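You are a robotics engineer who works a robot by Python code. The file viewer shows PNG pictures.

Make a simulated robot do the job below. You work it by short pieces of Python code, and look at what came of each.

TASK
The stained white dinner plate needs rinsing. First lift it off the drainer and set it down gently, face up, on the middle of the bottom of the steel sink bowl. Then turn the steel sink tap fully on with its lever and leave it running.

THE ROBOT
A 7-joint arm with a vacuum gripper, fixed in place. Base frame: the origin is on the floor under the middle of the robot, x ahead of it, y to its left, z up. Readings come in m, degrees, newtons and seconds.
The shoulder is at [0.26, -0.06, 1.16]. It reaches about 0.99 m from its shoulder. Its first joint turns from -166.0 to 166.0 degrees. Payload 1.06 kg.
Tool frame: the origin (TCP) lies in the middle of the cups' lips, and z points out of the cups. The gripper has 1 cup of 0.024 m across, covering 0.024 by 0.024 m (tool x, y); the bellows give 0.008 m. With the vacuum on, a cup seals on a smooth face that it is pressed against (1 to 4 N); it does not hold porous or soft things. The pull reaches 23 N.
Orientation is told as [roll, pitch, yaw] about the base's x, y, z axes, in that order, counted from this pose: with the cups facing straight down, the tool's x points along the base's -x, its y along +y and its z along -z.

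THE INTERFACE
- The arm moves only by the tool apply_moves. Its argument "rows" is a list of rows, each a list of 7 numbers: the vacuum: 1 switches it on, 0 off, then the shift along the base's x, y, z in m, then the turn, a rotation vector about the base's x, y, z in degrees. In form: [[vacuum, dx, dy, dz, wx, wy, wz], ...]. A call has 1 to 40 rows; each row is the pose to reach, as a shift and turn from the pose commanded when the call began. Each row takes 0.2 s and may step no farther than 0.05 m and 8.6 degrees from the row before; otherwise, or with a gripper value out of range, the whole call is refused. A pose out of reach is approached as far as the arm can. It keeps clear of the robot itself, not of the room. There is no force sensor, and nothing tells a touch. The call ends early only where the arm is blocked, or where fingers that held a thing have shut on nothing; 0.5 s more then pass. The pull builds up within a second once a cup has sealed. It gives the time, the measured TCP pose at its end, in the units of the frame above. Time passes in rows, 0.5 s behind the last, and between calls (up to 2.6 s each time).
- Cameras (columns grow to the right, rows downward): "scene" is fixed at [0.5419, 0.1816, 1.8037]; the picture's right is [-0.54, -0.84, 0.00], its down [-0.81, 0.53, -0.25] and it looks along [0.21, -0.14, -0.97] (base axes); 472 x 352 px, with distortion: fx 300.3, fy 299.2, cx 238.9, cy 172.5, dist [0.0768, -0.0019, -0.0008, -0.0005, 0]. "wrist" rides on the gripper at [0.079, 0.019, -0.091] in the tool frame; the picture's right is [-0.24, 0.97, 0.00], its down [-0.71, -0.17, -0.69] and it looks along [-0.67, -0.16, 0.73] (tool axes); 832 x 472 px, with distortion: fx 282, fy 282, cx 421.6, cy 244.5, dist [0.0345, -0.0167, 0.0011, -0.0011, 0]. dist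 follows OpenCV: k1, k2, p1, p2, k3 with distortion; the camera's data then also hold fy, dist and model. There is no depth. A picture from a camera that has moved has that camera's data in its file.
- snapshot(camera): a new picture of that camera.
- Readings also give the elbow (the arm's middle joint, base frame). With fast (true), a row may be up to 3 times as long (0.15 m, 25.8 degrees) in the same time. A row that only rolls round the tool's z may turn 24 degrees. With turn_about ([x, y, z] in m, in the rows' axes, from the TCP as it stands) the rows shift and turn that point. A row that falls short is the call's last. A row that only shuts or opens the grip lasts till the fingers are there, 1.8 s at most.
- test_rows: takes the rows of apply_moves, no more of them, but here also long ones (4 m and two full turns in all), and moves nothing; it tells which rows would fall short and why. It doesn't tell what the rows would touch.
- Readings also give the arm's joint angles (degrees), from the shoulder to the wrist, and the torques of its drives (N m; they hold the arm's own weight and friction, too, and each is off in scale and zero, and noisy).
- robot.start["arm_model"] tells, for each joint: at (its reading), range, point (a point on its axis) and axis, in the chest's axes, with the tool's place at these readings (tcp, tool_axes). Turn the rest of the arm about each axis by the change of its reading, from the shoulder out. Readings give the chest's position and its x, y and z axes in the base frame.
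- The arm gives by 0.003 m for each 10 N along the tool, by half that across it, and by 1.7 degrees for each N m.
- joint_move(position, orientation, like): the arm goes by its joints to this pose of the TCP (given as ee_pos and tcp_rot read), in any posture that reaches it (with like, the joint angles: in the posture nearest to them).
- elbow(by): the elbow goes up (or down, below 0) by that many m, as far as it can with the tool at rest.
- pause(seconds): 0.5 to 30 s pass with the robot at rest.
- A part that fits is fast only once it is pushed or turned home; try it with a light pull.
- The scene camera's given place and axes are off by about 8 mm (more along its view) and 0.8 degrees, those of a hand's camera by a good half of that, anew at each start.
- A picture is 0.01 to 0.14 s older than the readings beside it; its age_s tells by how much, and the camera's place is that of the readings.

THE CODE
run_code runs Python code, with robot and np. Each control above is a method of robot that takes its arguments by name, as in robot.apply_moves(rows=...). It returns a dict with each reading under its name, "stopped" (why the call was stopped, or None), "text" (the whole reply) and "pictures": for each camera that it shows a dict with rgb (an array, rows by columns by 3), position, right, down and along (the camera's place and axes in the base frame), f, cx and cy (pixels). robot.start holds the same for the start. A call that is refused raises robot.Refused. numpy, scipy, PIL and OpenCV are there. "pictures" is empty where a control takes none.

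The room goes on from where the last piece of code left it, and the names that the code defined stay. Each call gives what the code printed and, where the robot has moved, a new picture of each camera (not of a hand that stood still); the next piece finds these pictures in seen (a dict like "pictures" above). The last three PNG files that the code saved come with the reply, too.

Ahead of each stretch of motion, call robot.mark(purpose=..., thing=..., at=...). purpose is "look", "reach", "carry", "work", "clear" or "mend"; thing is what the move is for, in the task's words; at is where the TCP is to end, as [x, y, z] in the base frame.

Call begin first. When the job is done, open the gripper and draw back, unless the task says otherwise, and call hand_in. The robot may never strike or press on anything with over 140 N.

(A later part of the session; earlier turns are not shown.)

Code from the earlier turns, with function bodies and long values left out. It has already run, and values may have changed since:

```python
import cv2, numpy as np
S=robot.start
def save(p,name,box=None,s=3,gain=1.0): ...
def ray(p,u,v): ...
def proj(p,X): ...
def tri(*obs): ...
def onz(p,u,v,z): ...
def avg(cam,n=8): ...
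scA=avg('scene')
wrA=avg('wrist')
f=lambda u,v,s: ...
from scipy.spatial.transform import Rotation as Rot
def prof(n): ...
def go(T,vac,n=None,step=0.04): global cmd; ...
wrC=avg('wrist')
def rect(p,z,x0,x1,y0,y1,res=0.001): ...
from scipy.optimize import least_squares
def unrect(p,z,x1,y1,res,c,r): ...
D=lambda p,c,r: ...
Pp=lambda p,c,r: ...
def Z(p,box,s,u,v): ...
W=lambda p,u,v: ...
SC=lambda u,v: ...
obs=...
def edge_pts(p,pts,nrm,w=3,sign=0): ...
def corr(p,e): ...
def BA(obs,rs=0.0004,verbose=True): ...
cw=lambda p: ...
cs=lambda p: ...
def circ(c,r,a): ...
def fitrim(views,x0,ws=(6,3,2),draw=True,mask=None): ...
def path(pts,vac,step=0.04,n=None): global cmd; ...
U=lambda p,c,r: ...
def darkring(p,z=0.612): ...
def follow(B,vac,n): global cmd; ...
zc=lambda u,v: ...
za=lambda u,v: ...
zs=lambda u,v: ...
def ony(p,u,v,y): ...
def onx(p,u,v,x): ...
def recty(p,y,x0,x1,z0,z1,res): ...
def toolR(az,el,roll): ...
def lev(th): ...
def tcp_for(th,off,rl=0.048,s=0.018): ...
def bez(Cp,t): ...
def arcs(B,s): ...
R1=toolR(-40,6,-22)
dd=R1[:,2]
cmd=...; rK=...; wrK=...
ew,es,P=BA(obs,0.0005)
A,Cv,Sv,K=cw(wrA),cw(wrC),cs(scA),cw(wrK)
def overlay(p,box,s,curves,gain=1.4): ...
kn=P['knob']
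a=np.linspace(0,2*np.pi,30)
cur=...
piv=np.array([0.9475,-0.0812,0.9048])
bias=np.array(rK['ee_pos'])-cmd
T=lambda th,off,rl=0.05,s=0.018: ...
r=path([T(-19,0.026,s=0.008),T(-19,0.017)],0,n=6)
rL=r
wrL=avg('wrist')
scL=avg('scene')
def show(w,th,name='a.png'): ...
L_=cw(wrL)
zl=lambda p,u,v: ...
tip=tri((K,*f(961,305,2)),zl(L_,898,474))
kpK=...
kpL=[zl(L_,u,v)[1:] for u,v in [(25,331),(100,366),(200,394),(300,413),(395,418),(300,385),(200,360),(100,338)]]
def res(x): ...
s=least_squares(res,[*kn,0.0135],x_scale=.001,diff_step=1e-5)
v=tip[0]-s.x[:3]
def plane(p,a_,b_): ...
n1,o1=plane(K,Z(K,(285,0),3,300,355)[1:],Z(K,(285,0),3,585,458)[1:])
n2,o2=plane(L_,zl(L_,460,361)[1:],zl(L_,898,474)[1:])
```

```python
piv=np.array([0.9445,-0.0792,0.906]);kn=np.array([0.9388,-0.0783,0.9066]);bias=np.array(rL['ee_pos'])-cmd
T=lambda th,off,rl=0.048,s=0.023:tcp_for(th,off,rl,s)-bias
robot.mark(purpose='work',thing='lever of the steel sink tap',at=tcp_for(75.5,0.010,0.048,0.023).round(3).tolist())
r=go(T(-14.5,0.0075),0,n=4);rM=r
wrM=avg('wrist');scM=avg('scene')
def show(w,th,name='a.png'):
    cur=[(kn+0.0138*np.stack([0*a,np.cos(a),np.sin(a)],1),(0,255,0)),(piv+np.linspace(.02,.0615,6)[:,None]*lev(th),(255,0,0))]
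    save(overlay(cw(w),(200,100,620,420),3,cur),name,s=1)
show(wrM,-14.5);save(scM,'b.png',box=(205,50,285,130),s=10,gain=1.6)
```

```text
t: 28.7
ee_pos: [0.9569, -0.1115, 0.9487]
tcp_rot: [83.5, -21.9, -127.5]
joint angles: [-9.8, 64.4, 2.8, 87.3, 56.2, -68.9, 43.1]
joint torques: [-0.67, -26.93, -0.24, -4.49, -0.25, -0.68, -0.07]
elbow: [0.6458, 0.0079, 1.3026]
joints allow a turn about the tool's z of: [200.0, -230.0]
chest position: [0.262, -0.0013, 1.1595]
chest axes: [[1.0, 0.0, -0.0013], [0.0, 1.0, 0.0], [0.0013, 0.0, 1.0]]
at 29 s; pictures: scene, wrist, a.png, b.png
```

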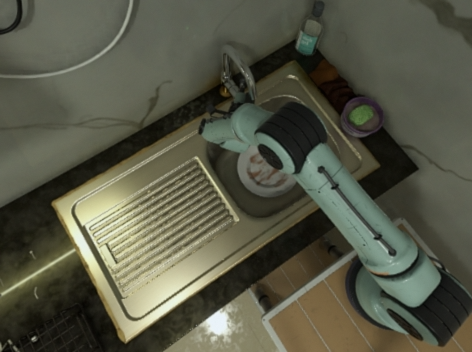

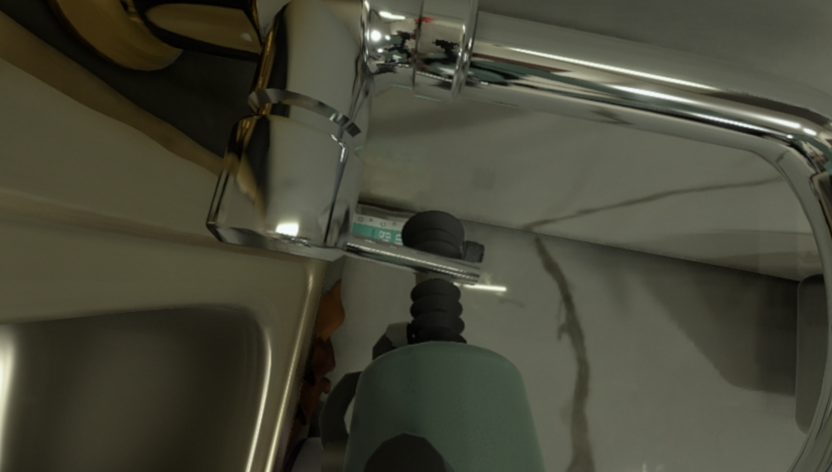

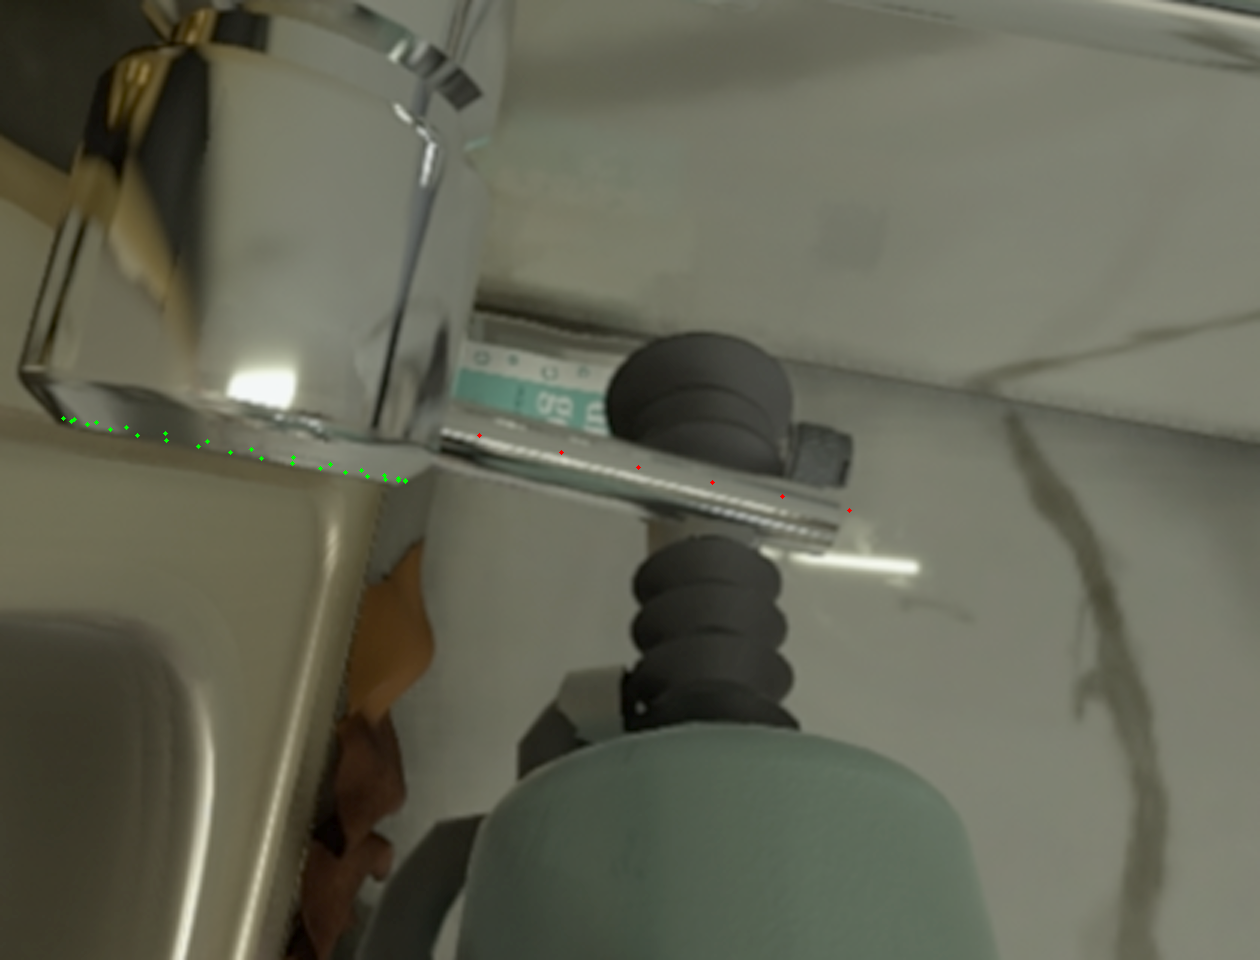

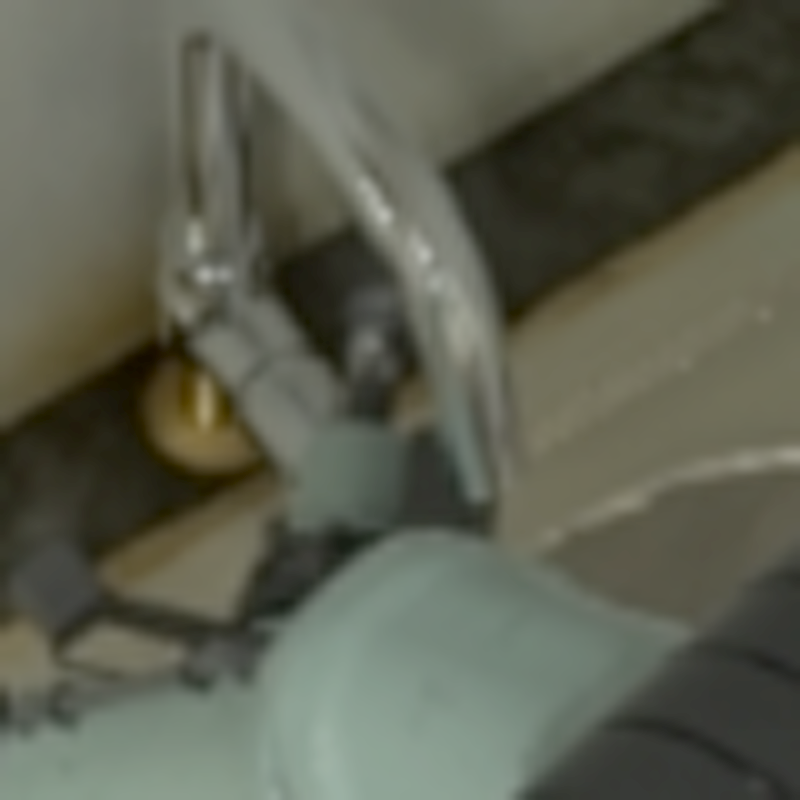

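```python
r=go(T(-8,0.0075),0,n=3);rN=r;print('lag',(np.array(r['ee_pos'])-cmd-bias).round(4))
wrN=avg('wrist');scN=avg('scene')
show(wrN,-14.5);save(np.hstack([p['rgb'][60:120,215:275] for p in (scL,scM,scN)]),'b.png',s=9,gain=1.6)
```

```text
t: 29.7
ee_pos: [0.9567, -0.1055, 0.9511]
tcp_rot: [83.5, -21.9, -127.5]
joint angles: [-10.1, 64.2, 2.9, 87.2, 56.7, -69.1, 42.7]
joint torques: [-1.52, -27.6, 0.49, -4.63, -0.26, -0.94, -0.01]
elbow: [0.6416, 0.0118, 1.3049]
joints allow a turn about the tool's z of: [200.0, -230.0]
chest position: [0.2621, -0.0013, 1.1595]
chest axes: [[1.0, 0.0, -0.0014], [0.0, 1.0, 0.0001], [0.0014, -0.0001, 1.0]]
lag [-0.0005  0.0007  0.0008]
at 34 s; pictures: scene, wrist, a.png, b.png
```

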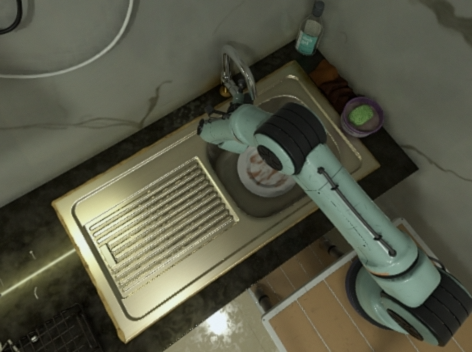

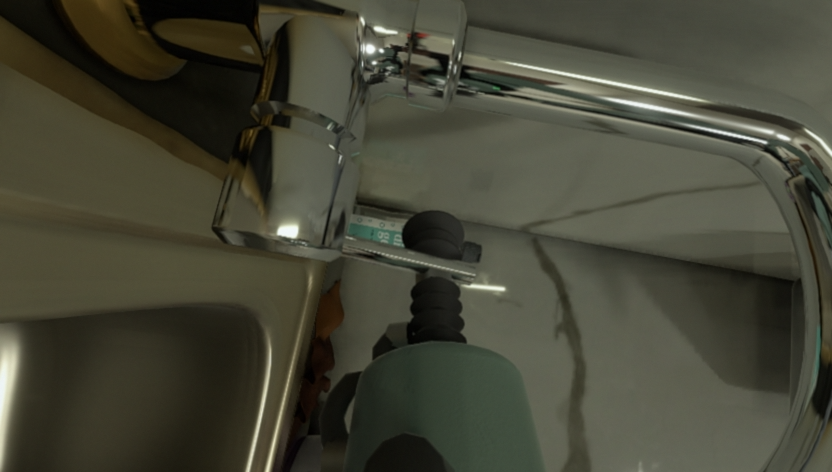

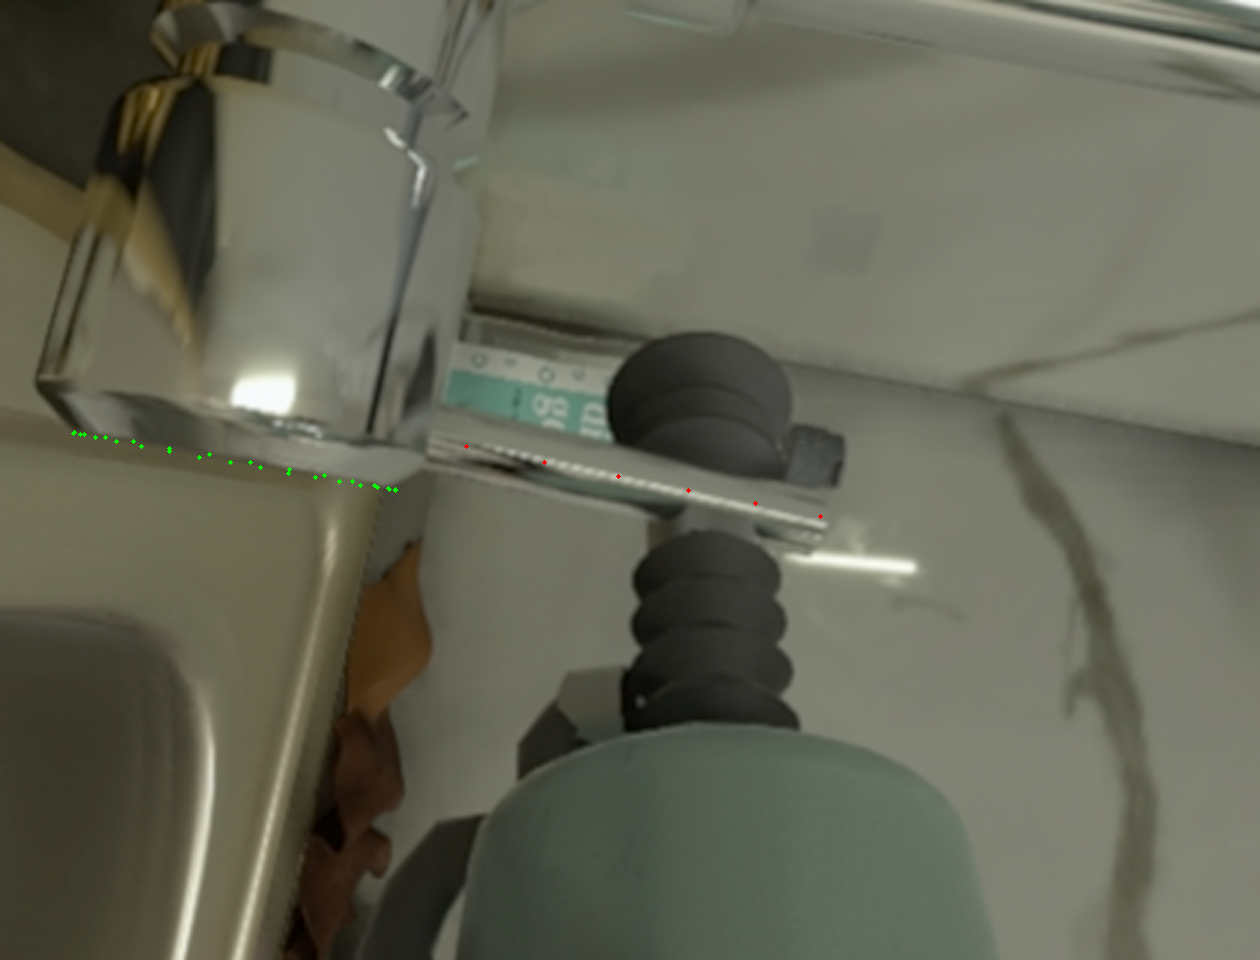

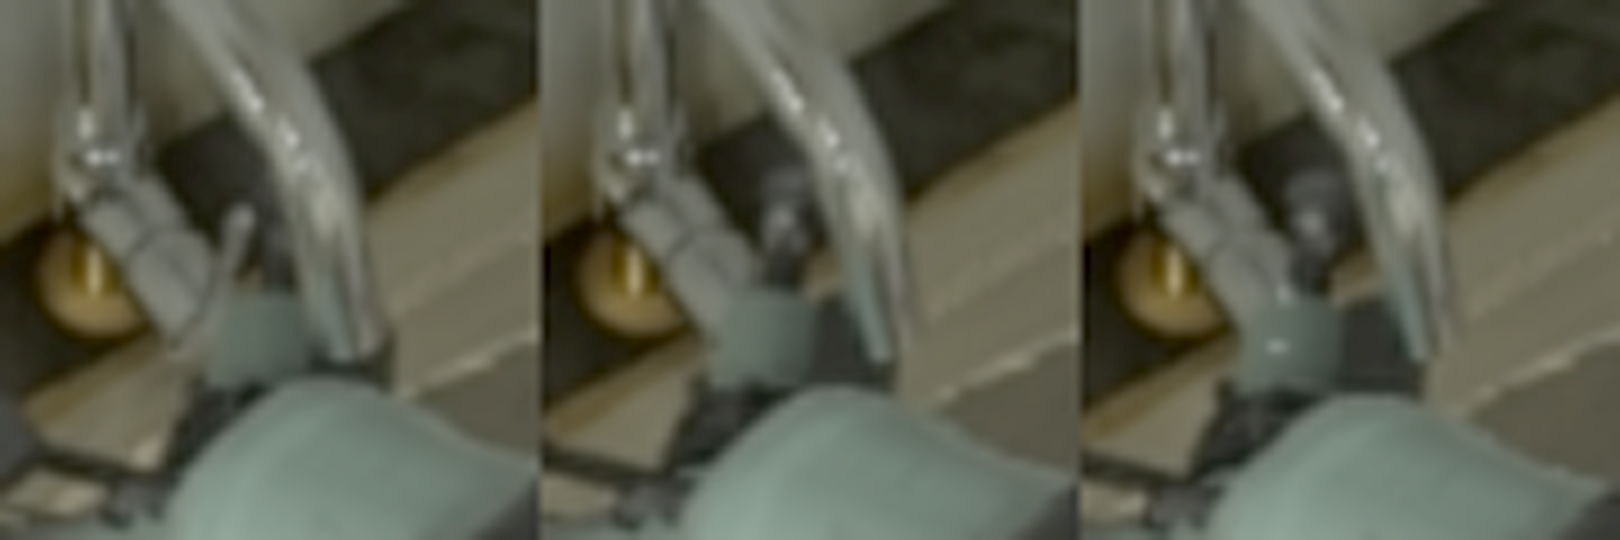

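```python
def sweep(t0,t1,n,off=0.0075,rl=0.047):
    global cmd
    Q=[T(t0+(t1-t0)*s,off,rl) for s in prof(n)]
    r=robot.apply_moves(rows=[[0,*(q-cmd).tolist(),0,0,0] for q in Q])
    cmd=Q[-1].copy() if not r['stopped'] else np.array(r['ee_pos'])-bias
    print(r['text'],'\nlag',(np.array(r['ee_pos'])-cmd-bias).round(4));return r
r=sweep(-8,42,8);rO=r
wrO=avg('wrist',4);scO=avg('scene',4)
show(wrO,42);save(scO,'b.png',box=(190,50,310,170),s=8,gain=1.6)
```

```text
t: 38.5
ee_pos: [0.9578, -0.0695, 0.9445]
tcp_rot: [83.8, -22.2, -127.5]
joint angles: [-12.7, 65.7, 4.1, 84.9, 59.2, -71.1, 40.5]
joint torques: [-6.48, -27.78, 5.21, -6.07, -1.1, 0.56, 0.21]
elbow: [0.6446, 0.031, 1.2928]
joints allow a turn about the tool's z of: [200.0, -220.0]
chest position: [0.2617, -0.0016, 1.1596]
chest axes: [[1.0, -0.0001, -0.0011], [0.0001, 1.0, 0.0003], [0.0011, -0.0003, 1.0]] 
lag [-0.0007 -0.0021  0.0015]
at 41 s; pictures: scene, wrist, a.png, b.png
```

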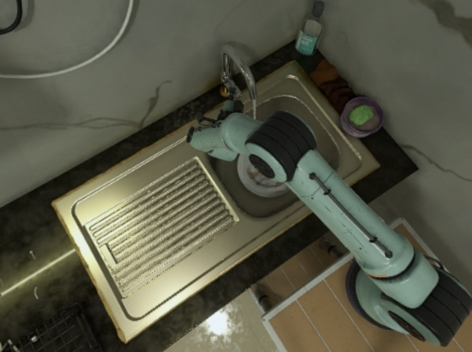

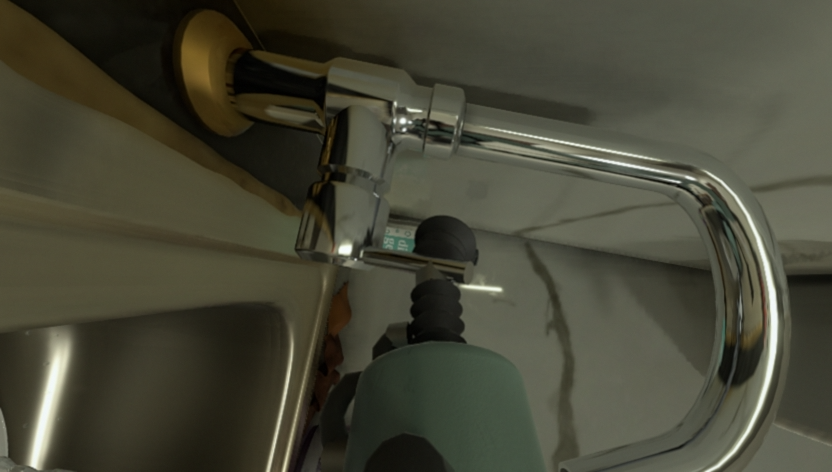

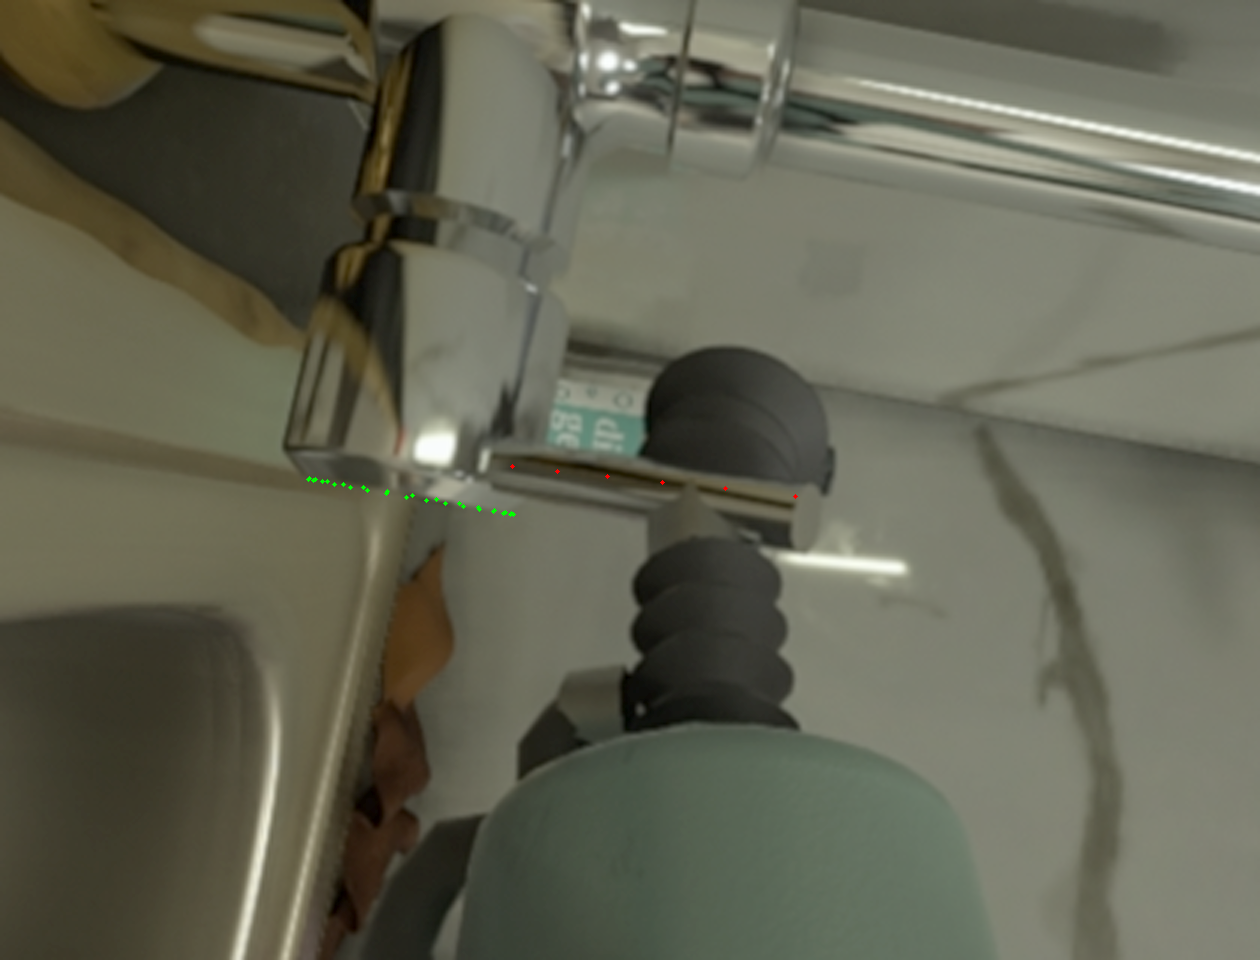

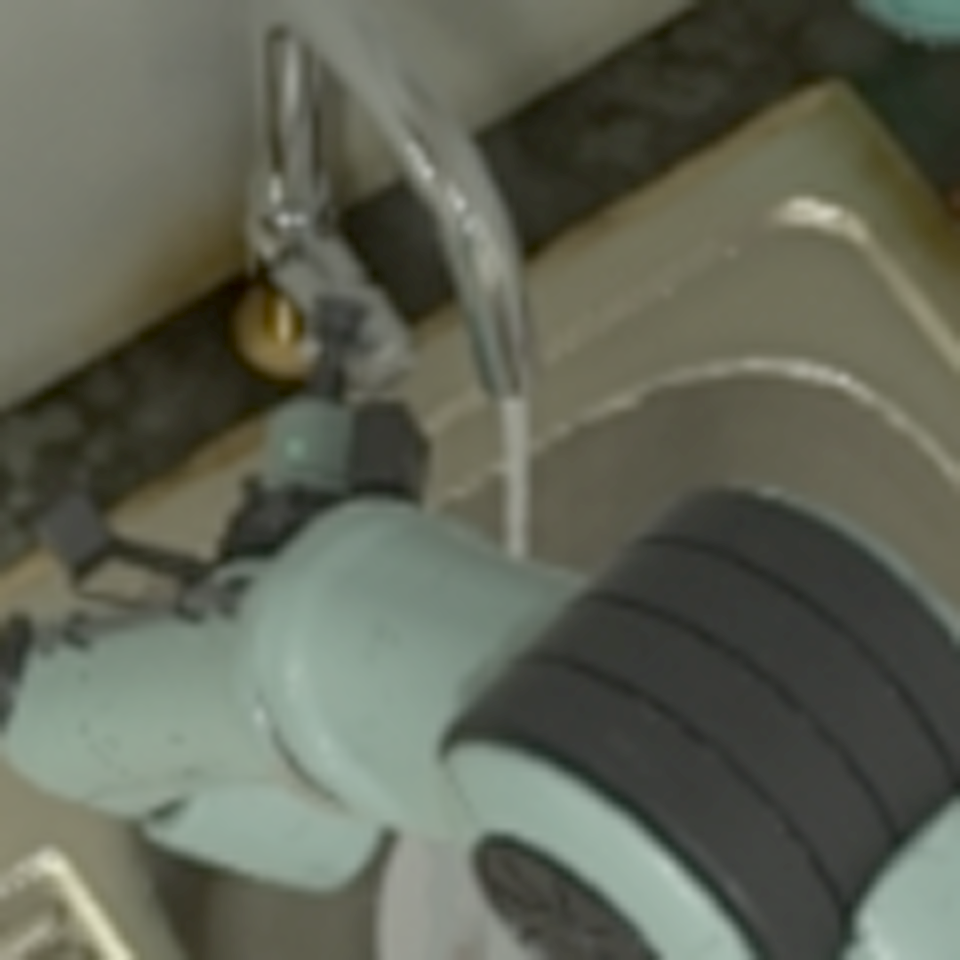

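```python
M=S['arm_model']
def fk(q):
    Rr=np.eye(3);t=np.zeros(3);pts=[];axs=[]
    for i in range(7):
        p=Rr@np.array(M['point'][i])+t;ax=Rr@np.array(M['axis'][i]);ax/=np.linalg.norm(ax);pts.append(p);axs.append(ax)
        Ri=Rot.from_rotvec(ax*np.radians(q[i]-M['at'][i])).as_matrix();Rr=Ri@Rr;t=Ri@(t-p)+p
    return np.array(pts),np.array(axs),Rr@np.array(M['tcp'])+t
def force(r,ref):
    p,ax,tc=fk(r['joint angles']);c=tc-0.02*dd;J=np.cross(ax,c-p);dt=np.array(r['joint torques'])-ref
    w=1/np.array([.3,.6,.3,.3,.08,.08,.05]);F=np.linalg.lstsq(J*w[:,None],dt*w,rcond=None)[0];return F.round(1),(J@F-dt).round(2)
ref=(np.array(rL['joint torques'])+rM['joint torques'])/2
for q in (rN,rO): print('force by robot',force(q,ref))
def angle(w,u,v):
    th=np.arange(-20,110,.25);uv=proj(cw(w),np.array([piv+[-.001,0,0]+0.0612*lev(t) for t in th]));e=uv[:,0]-u
    return [(th[i],round(uv[i,1]-v,1)) for i in range(len(th)-1) if e[i]*e[i+1]<=0]
print(angle(wrO,*zl(wrO,805,517)[1:]))
for th in (30,40,50): print(th,(proj(cs(scO),piv+0.0612*lev(th))[0]-[190,50]+.5)*8,(proj(cw(wrO),piv+0.0612*lev(th))[0]-[200,100]+.5)*3,(proj(cw(wrO),piv+0.0165*lev(th))[0]-[200,100]+.5)*3)
```

```text
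force by robot (array([-1.6,  1.6,  1.8]), array([-0.06, -0.37, -0.18,  0.41, -0.05,  0.02, -0.01]))
force by robot (array([ 3.8,  9.6, -2.4]), array([-0.55,  1.05, -0.82,  0.61, -0.12, -0.04, -0.23]))
[(np.float64(-14.75), np.float64(6.3)), (np.float64(39.25), np.float64(-2.3))]
30 [308.31938035 342.67288136] [842.26672015 513.49188406] [513.27519808 469.53846603]
40 [289.95360939 361.83873968] [803.83186348 499.38302264] [498.34266261 465.75722641]
50 [274.50933015 381.03948352] [738.3178305  480.12931876] [480.14953391 461.53269842]
at 41 s; pictures: none, as the robot has not moved
```

```python
q=robot.snapshot(camera='wrist');print(q['text'])
if 'joint torques' in q: print(force(q,ref))
w2=q['pictures']['wrist']
save(np.hstack([p['rgb'][200:350,350:500] for p in (wrM,wrN,wrO,w2)]),'a.png',s=3,gain=1.8)
```

```text
taken
at 43 s; pictures: a.png
```

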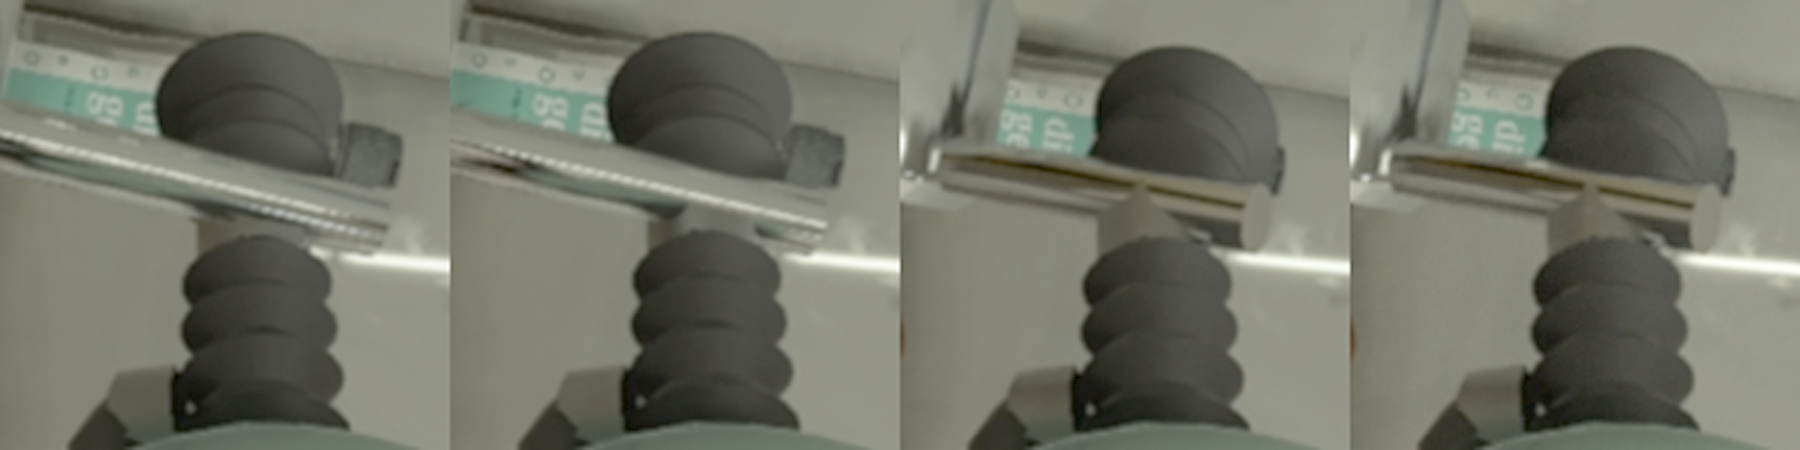

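```python
r=go(T(48,0.0075,0.047,0.028),0,n=3);rP=r;print('lag',(np.array(r['ee_pos'])-cmd-bias).round(4),force(r,ref))
wrP=avg('wrist',3);scP=avg('scene',3)
show(wrP,46);save(np.hstack([p['rgb'][60:130,210:280] for p in (scO,scP)]),'b.png',s=9,gain=1.6)
```

```text
t: 47.2
ee_pos: [0.9592, -0.0683, 0.9414]
tcp_rot: [83.9, -22.3, -127.4]
joint angles: [-12.7, 66.2, 4.1, 84.1, 59.1, -70.9, 40.3]
joint torques: [-5.42, -26.34, 5.85, -6.59, -1.06, 1.61, 0.12]
elbow: [0.6428, 0.0298, 1.2912]
joints allow a turn about the tool's z of: [200.0, -220.0]
chest position: [0.2615, -0.0015, 1.1597]
chest axes: [[1.0, 0.0, -0.0009], [0.0, 1.0, 0.0003], [0.0009, -0.0003, 1.0]]
lag [-0.0035 -0.0016  0.0018] (array([ 8.4,  8.6, -7.9]), array([-0.95,  2.39, -1.4 ,  1.2 , -0.25, -0.1 , -0.14]))
at 48 s; pictures: scene, wrist, a.png, b.png
```

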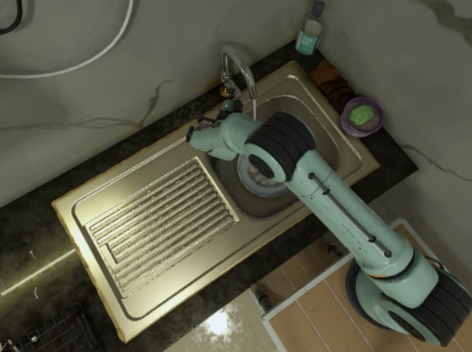

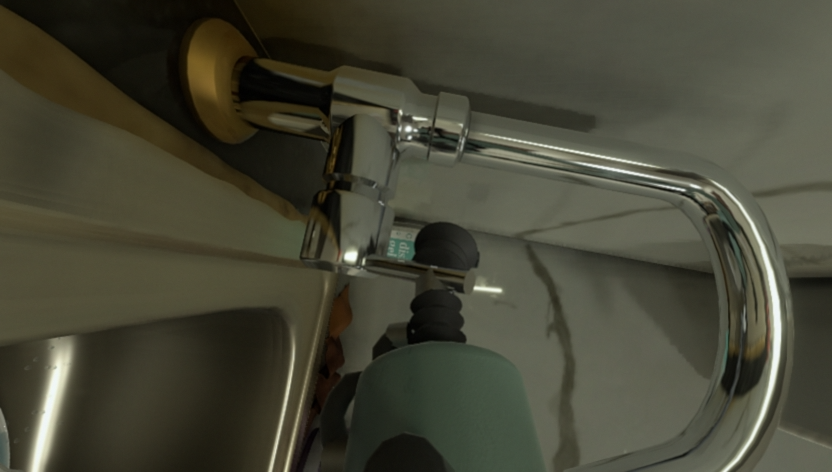

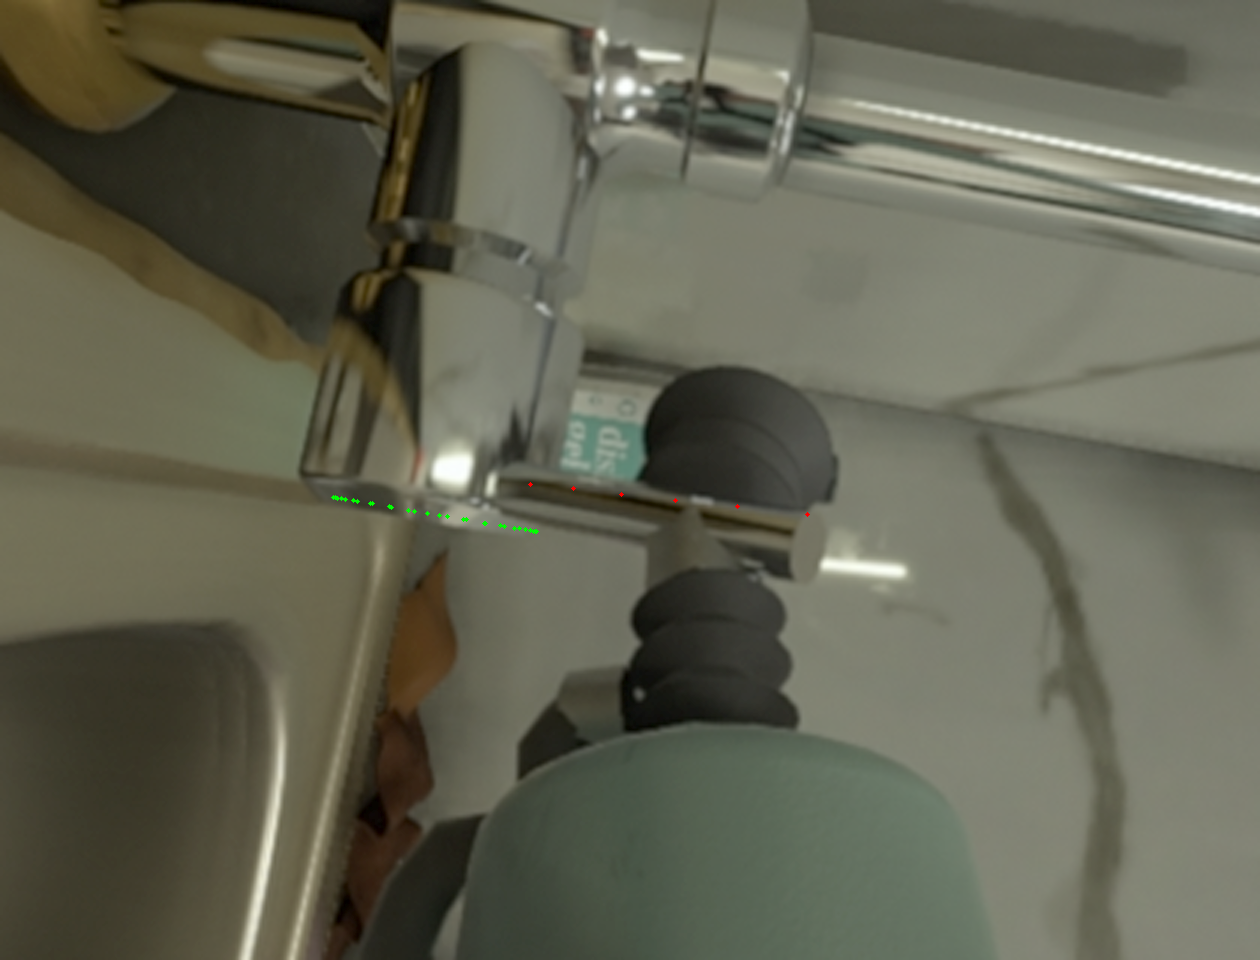

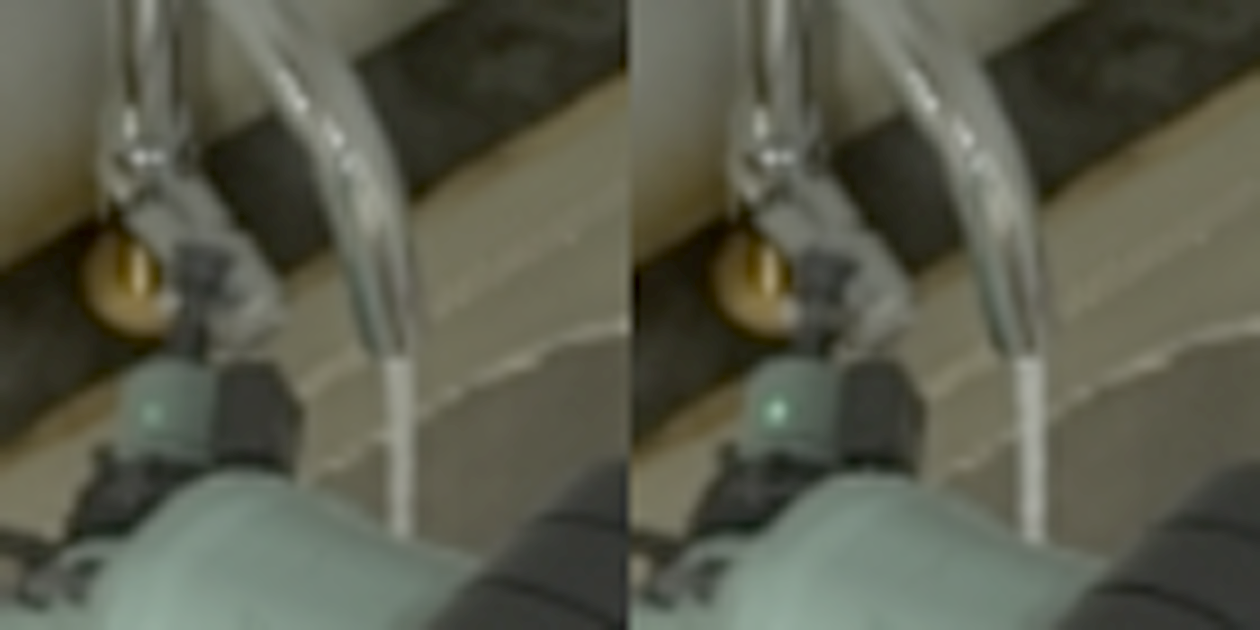

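```python
print(angle(wrP,*zl(wrP,808,547)[1:]))
r=go(T(57,0.0075,0.047,0.026),0,n=3);rQ=r;print('lag',(np.array(r['ee_pos'])-cmd-bias).round(4),force(r,ref))
wrQ=avg('wrist',3);scQ=avg('scene',3)
show(wrQ,55);save(np.hstack([p['rgb'][60:130,210:280] for p in (scP,scQ)]),'b.png',s=9,gain=1.6)
```

```text
[(np.float64(-20.0), np.float64(0.9)), (np.float64(45.0), np.float64(-6.9))]
t: 48.6
ee_pos: [0.9595, -0.0638, 0.9366]
tcp_rot: [84.1, -22.4, -127.3]
joint angles: [-13.2, 66.8, 4.2, 83.7, 59.2, -71.3, 40.2]
joint torques: [-6.99, -25.61, 6.64, -6.58, -1.09, 1.83, 0.22]
elbow: [0.6443, 0.0316, 1.2888]
joints allow a turn about the tool's z of: [200.0, -220.0]
chest position: [0.2615, -0.0016, 1.1597]
chest axes: [[1.0, -0.0001, -0.0008], [0.0001, 1.0, 0.0003], [0.0008, -0.0003, 1.0]]
lag [-0.0024 -0.0035  0.0018] (array([ 8. , 10.7, -8.5]), array([-0.76,  1.97, -1.17,  1.3 , -0.26, -0.09, -0.25]))
at 49 s; pictures: scene, wrist, a.png, b.png
```

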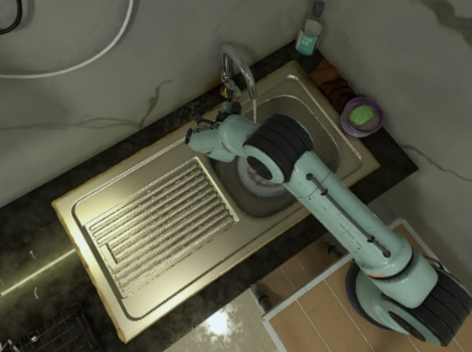

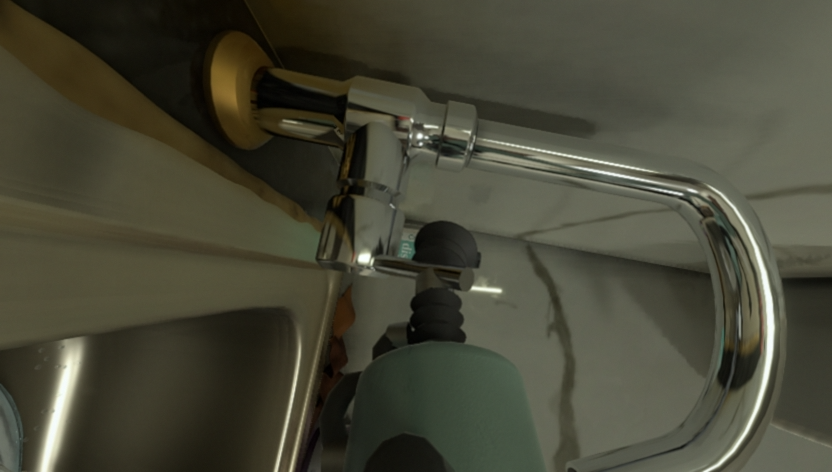

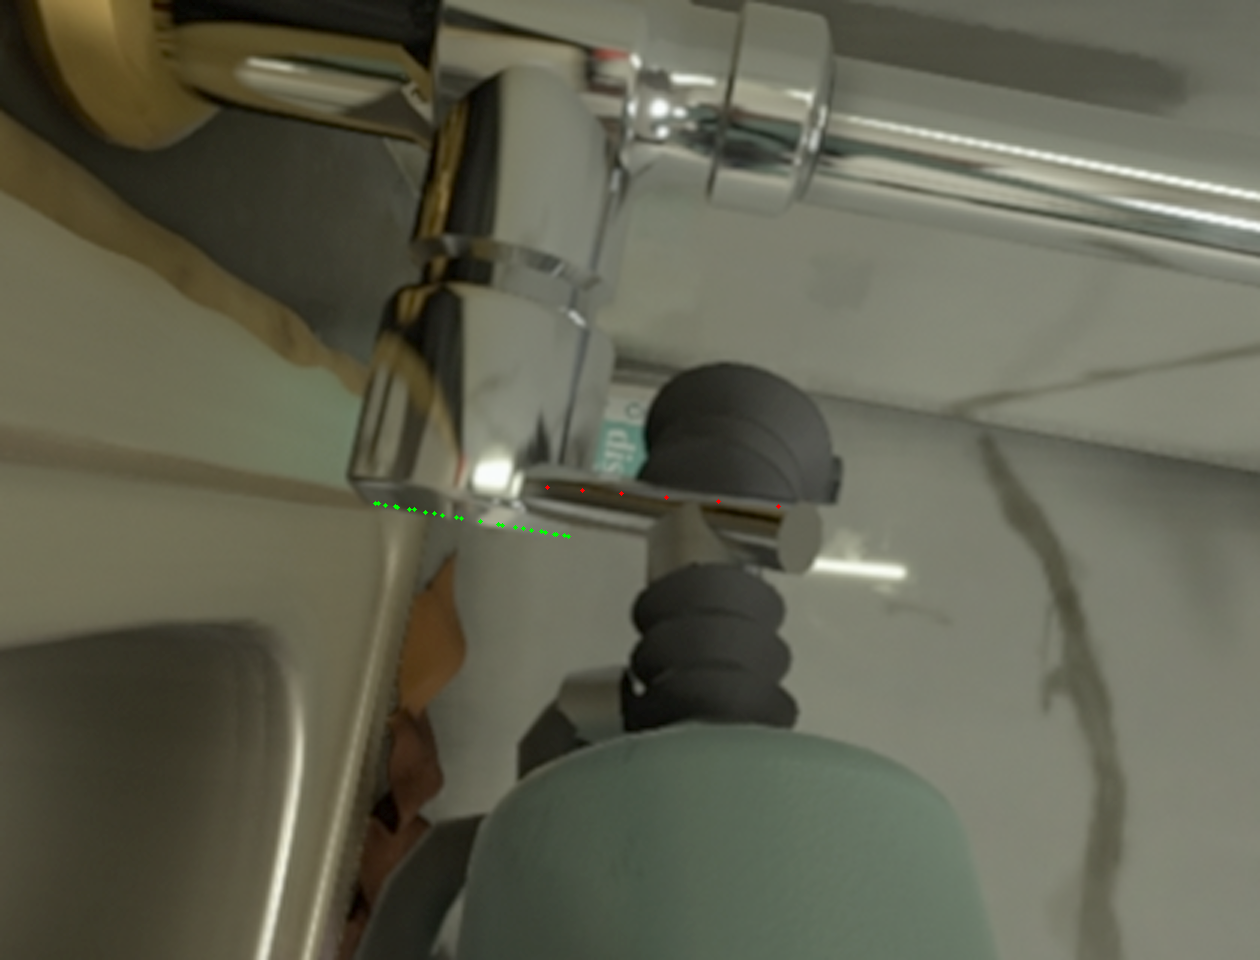

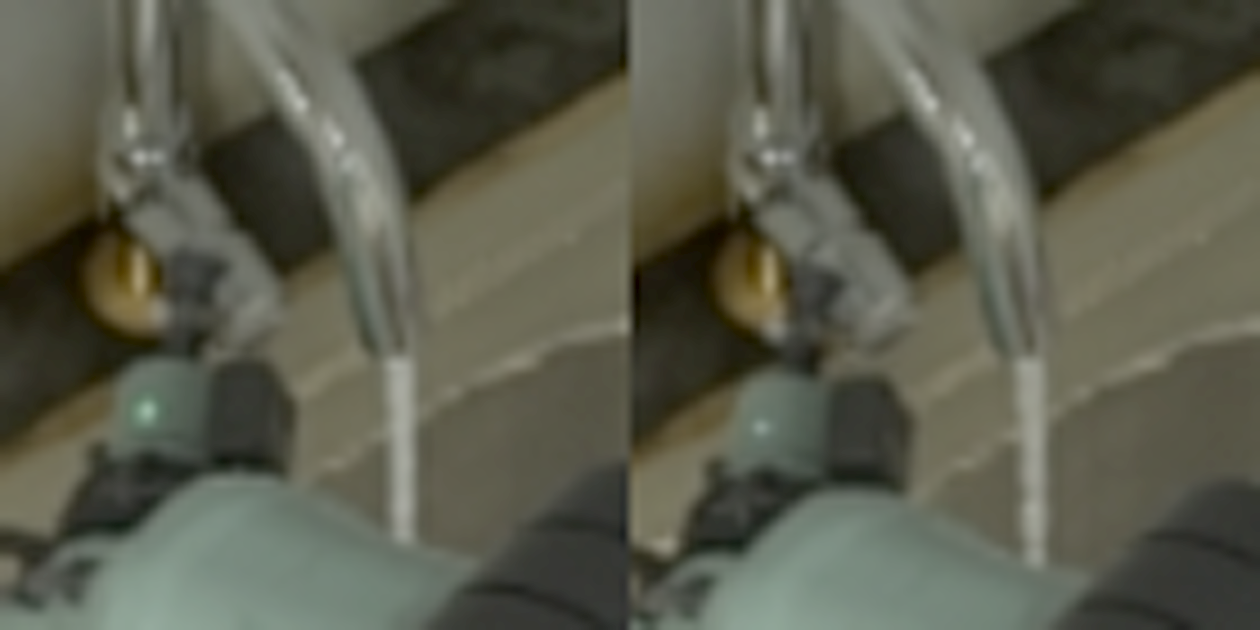

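```python
print(angle(wrQ,*zl(wrQ,800,538)[1:]))
Q=[T(57+19*s,0.0075,0.047+0.004*s,0.026-0.002*s) for s in prof(5)]
r=robot.apply_moves(rows=[[0,*(q-cmd).tolist(),0,0,0] for q in Q]);print(r['text']);rR=r
cmd=Q[-1].copy() if not r['stopped'] else np.array(r['ee_pos'])-bias
print('lag',(np.array(r['ee_pos'])-cmd-bias).round(4),force(r,ref))
wrR=avg('wrist',3);scR=avg('scene',3)
show(wrR,72);save(np.hstack([p['rgb'][60:130,210:280] for p in (scQ,scR)]),'b.png',s=9,gain=1.6)
```

```text
[(np.float64(51.5), np.float64(-4.8))]
t: 50.3
ee_pos: [0.9579, -0.0528, 0.9251]
tcp_rot: [84.3, -22.5, -127.1]
joint angles: [-14.0, 68.5, 4.4, 82.5, 59.4, -72.2, 40.3]
joint torques: [-12.62, -28.22, 11.83, -8.33, -1.99, 3.05, 0.33]
elbow: [0.6449, 0.042, 1.2757]
joints allow a turn about the tool's z of: [200.0, -220.0]
chest position: [0.2612, -0.0002, 1.1587]
chest axes: [[1.0, -0.0001, -0.0007], [0.0001, 1.0, 0.0007], [0.0007, -0.0007, 1.0]]
lag [-0.0044 -0.0059  0.002 ] (array([ 11.8,  20.2, -10.4]), array([-1.44,  4.33, -2.1 ,  1.57, -0.37, -0.18, -0.36]))
at 52 s; pictures: scene, wrist, a.png, b.png
```

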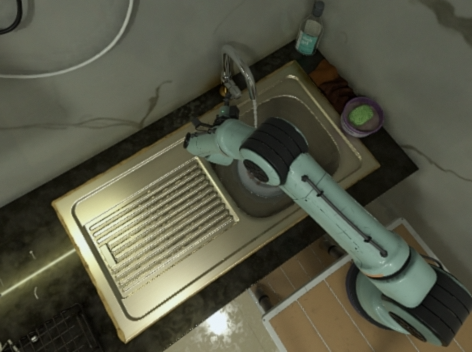

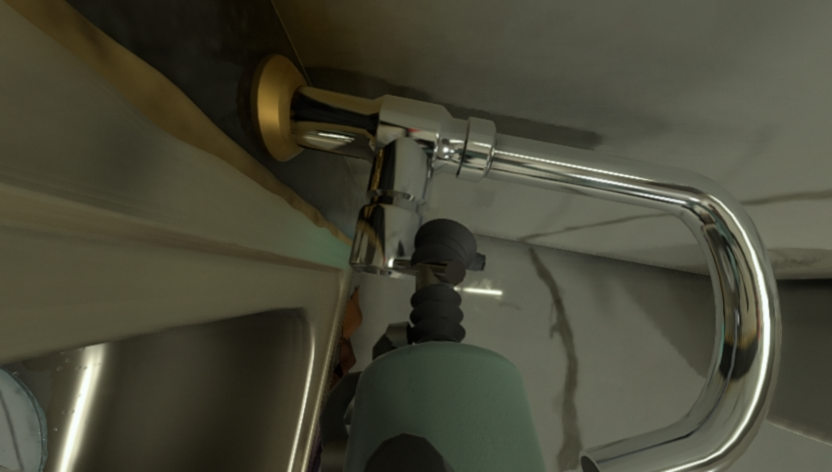

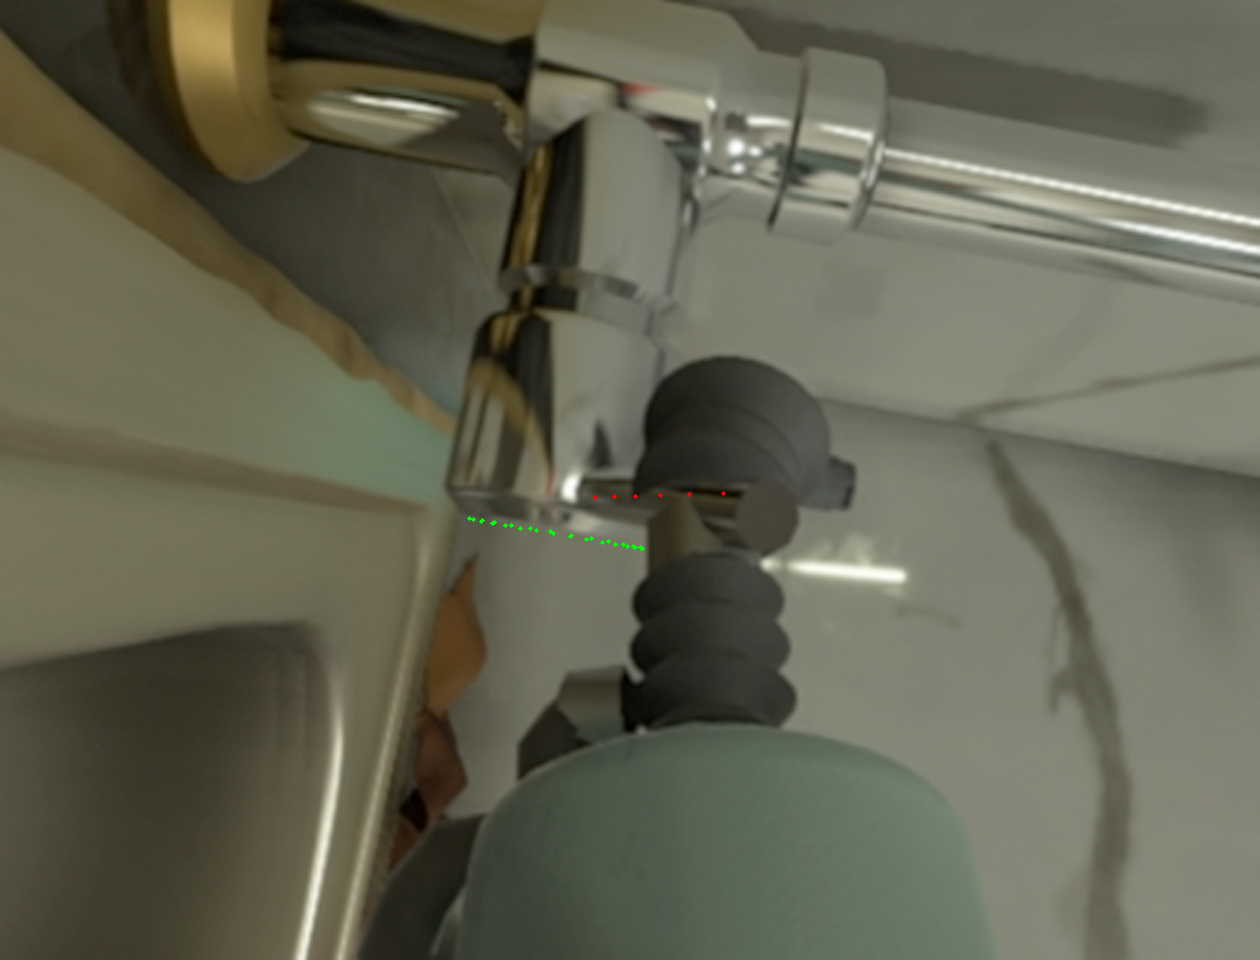

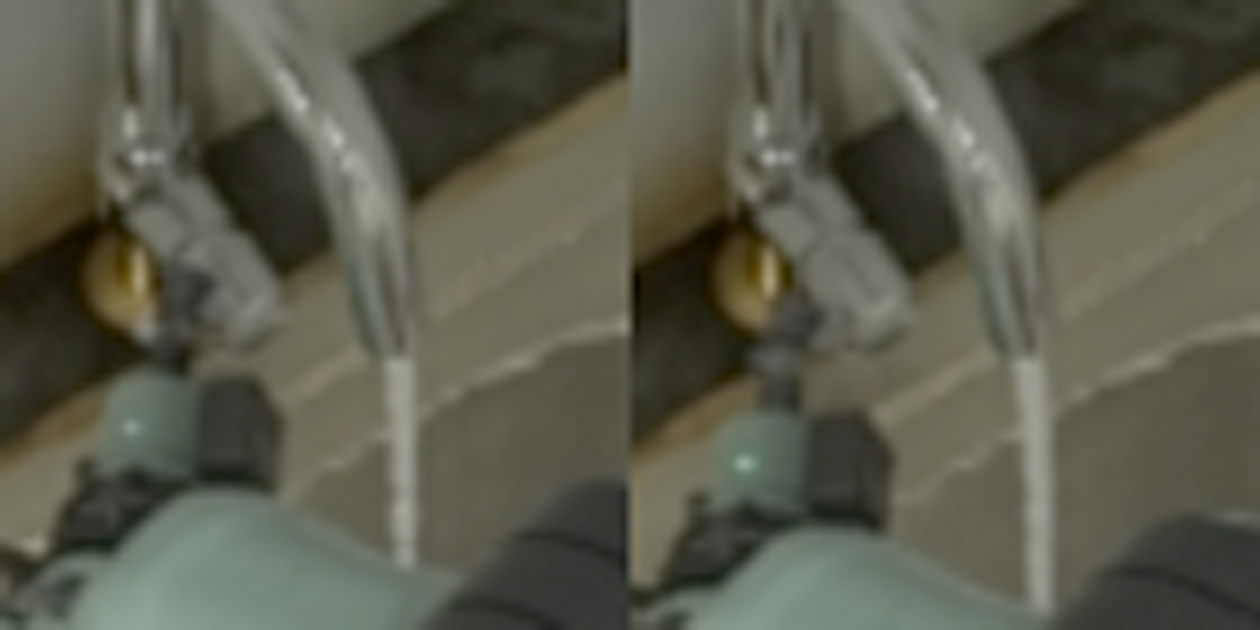

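```python
print(angle(wrR,*zl(wrR,767,517)[1:]))
r=go(cmd+[-0.003,-0.002,-0.009],0,n=4);rS=r
print('lag',(np.array(r['ee_pos'])-cmd-bias).round(4),force(r,ref))
wrS=avg('wrist',3);scS=avg('scene',3)
show(wrS,75);save(np.hstack([p['rgb'][60:130,210:280] for p in (scR,scS)]),'b.png',s=9,gain=1.6)
```

```text
[(np.float64(67.0), np.float64(-0.9))]
t: 55.9
ee_pos: [0.9582, -0.0523, 0.9211]
tcp_rot: [84.1, -22.1, -127.1]
joint angles: [-14.0, 69.0, 4.6, 82.3, 59.5, -72.2, 40.7]
joint torques: [-7.09, -19.37, 9.24, -3.61, -0.44, 3.74, -0.03]
elbow: [0.6466, 0.0416, 1.2709]
joints allow a turn about the tool's z of: [200.0, -220.0]
chest position: [0.2611, 0.0003, 1.1588]
chest axes: [[1.0, 0.0, -0.0005], [0.0, 1.0, 0.0004], [0.0005, -0.0004, 1.0]]
lag [-0.0011 -0.0034  0.007 ] (array([  9.1,  11.8, -19.9]), array([-1.33,  2.77, -1.92,  0.75, -0.18, -0.08,  0.  ]))
at 57 s; pictures: scene, wrist, a.png, b.png
```

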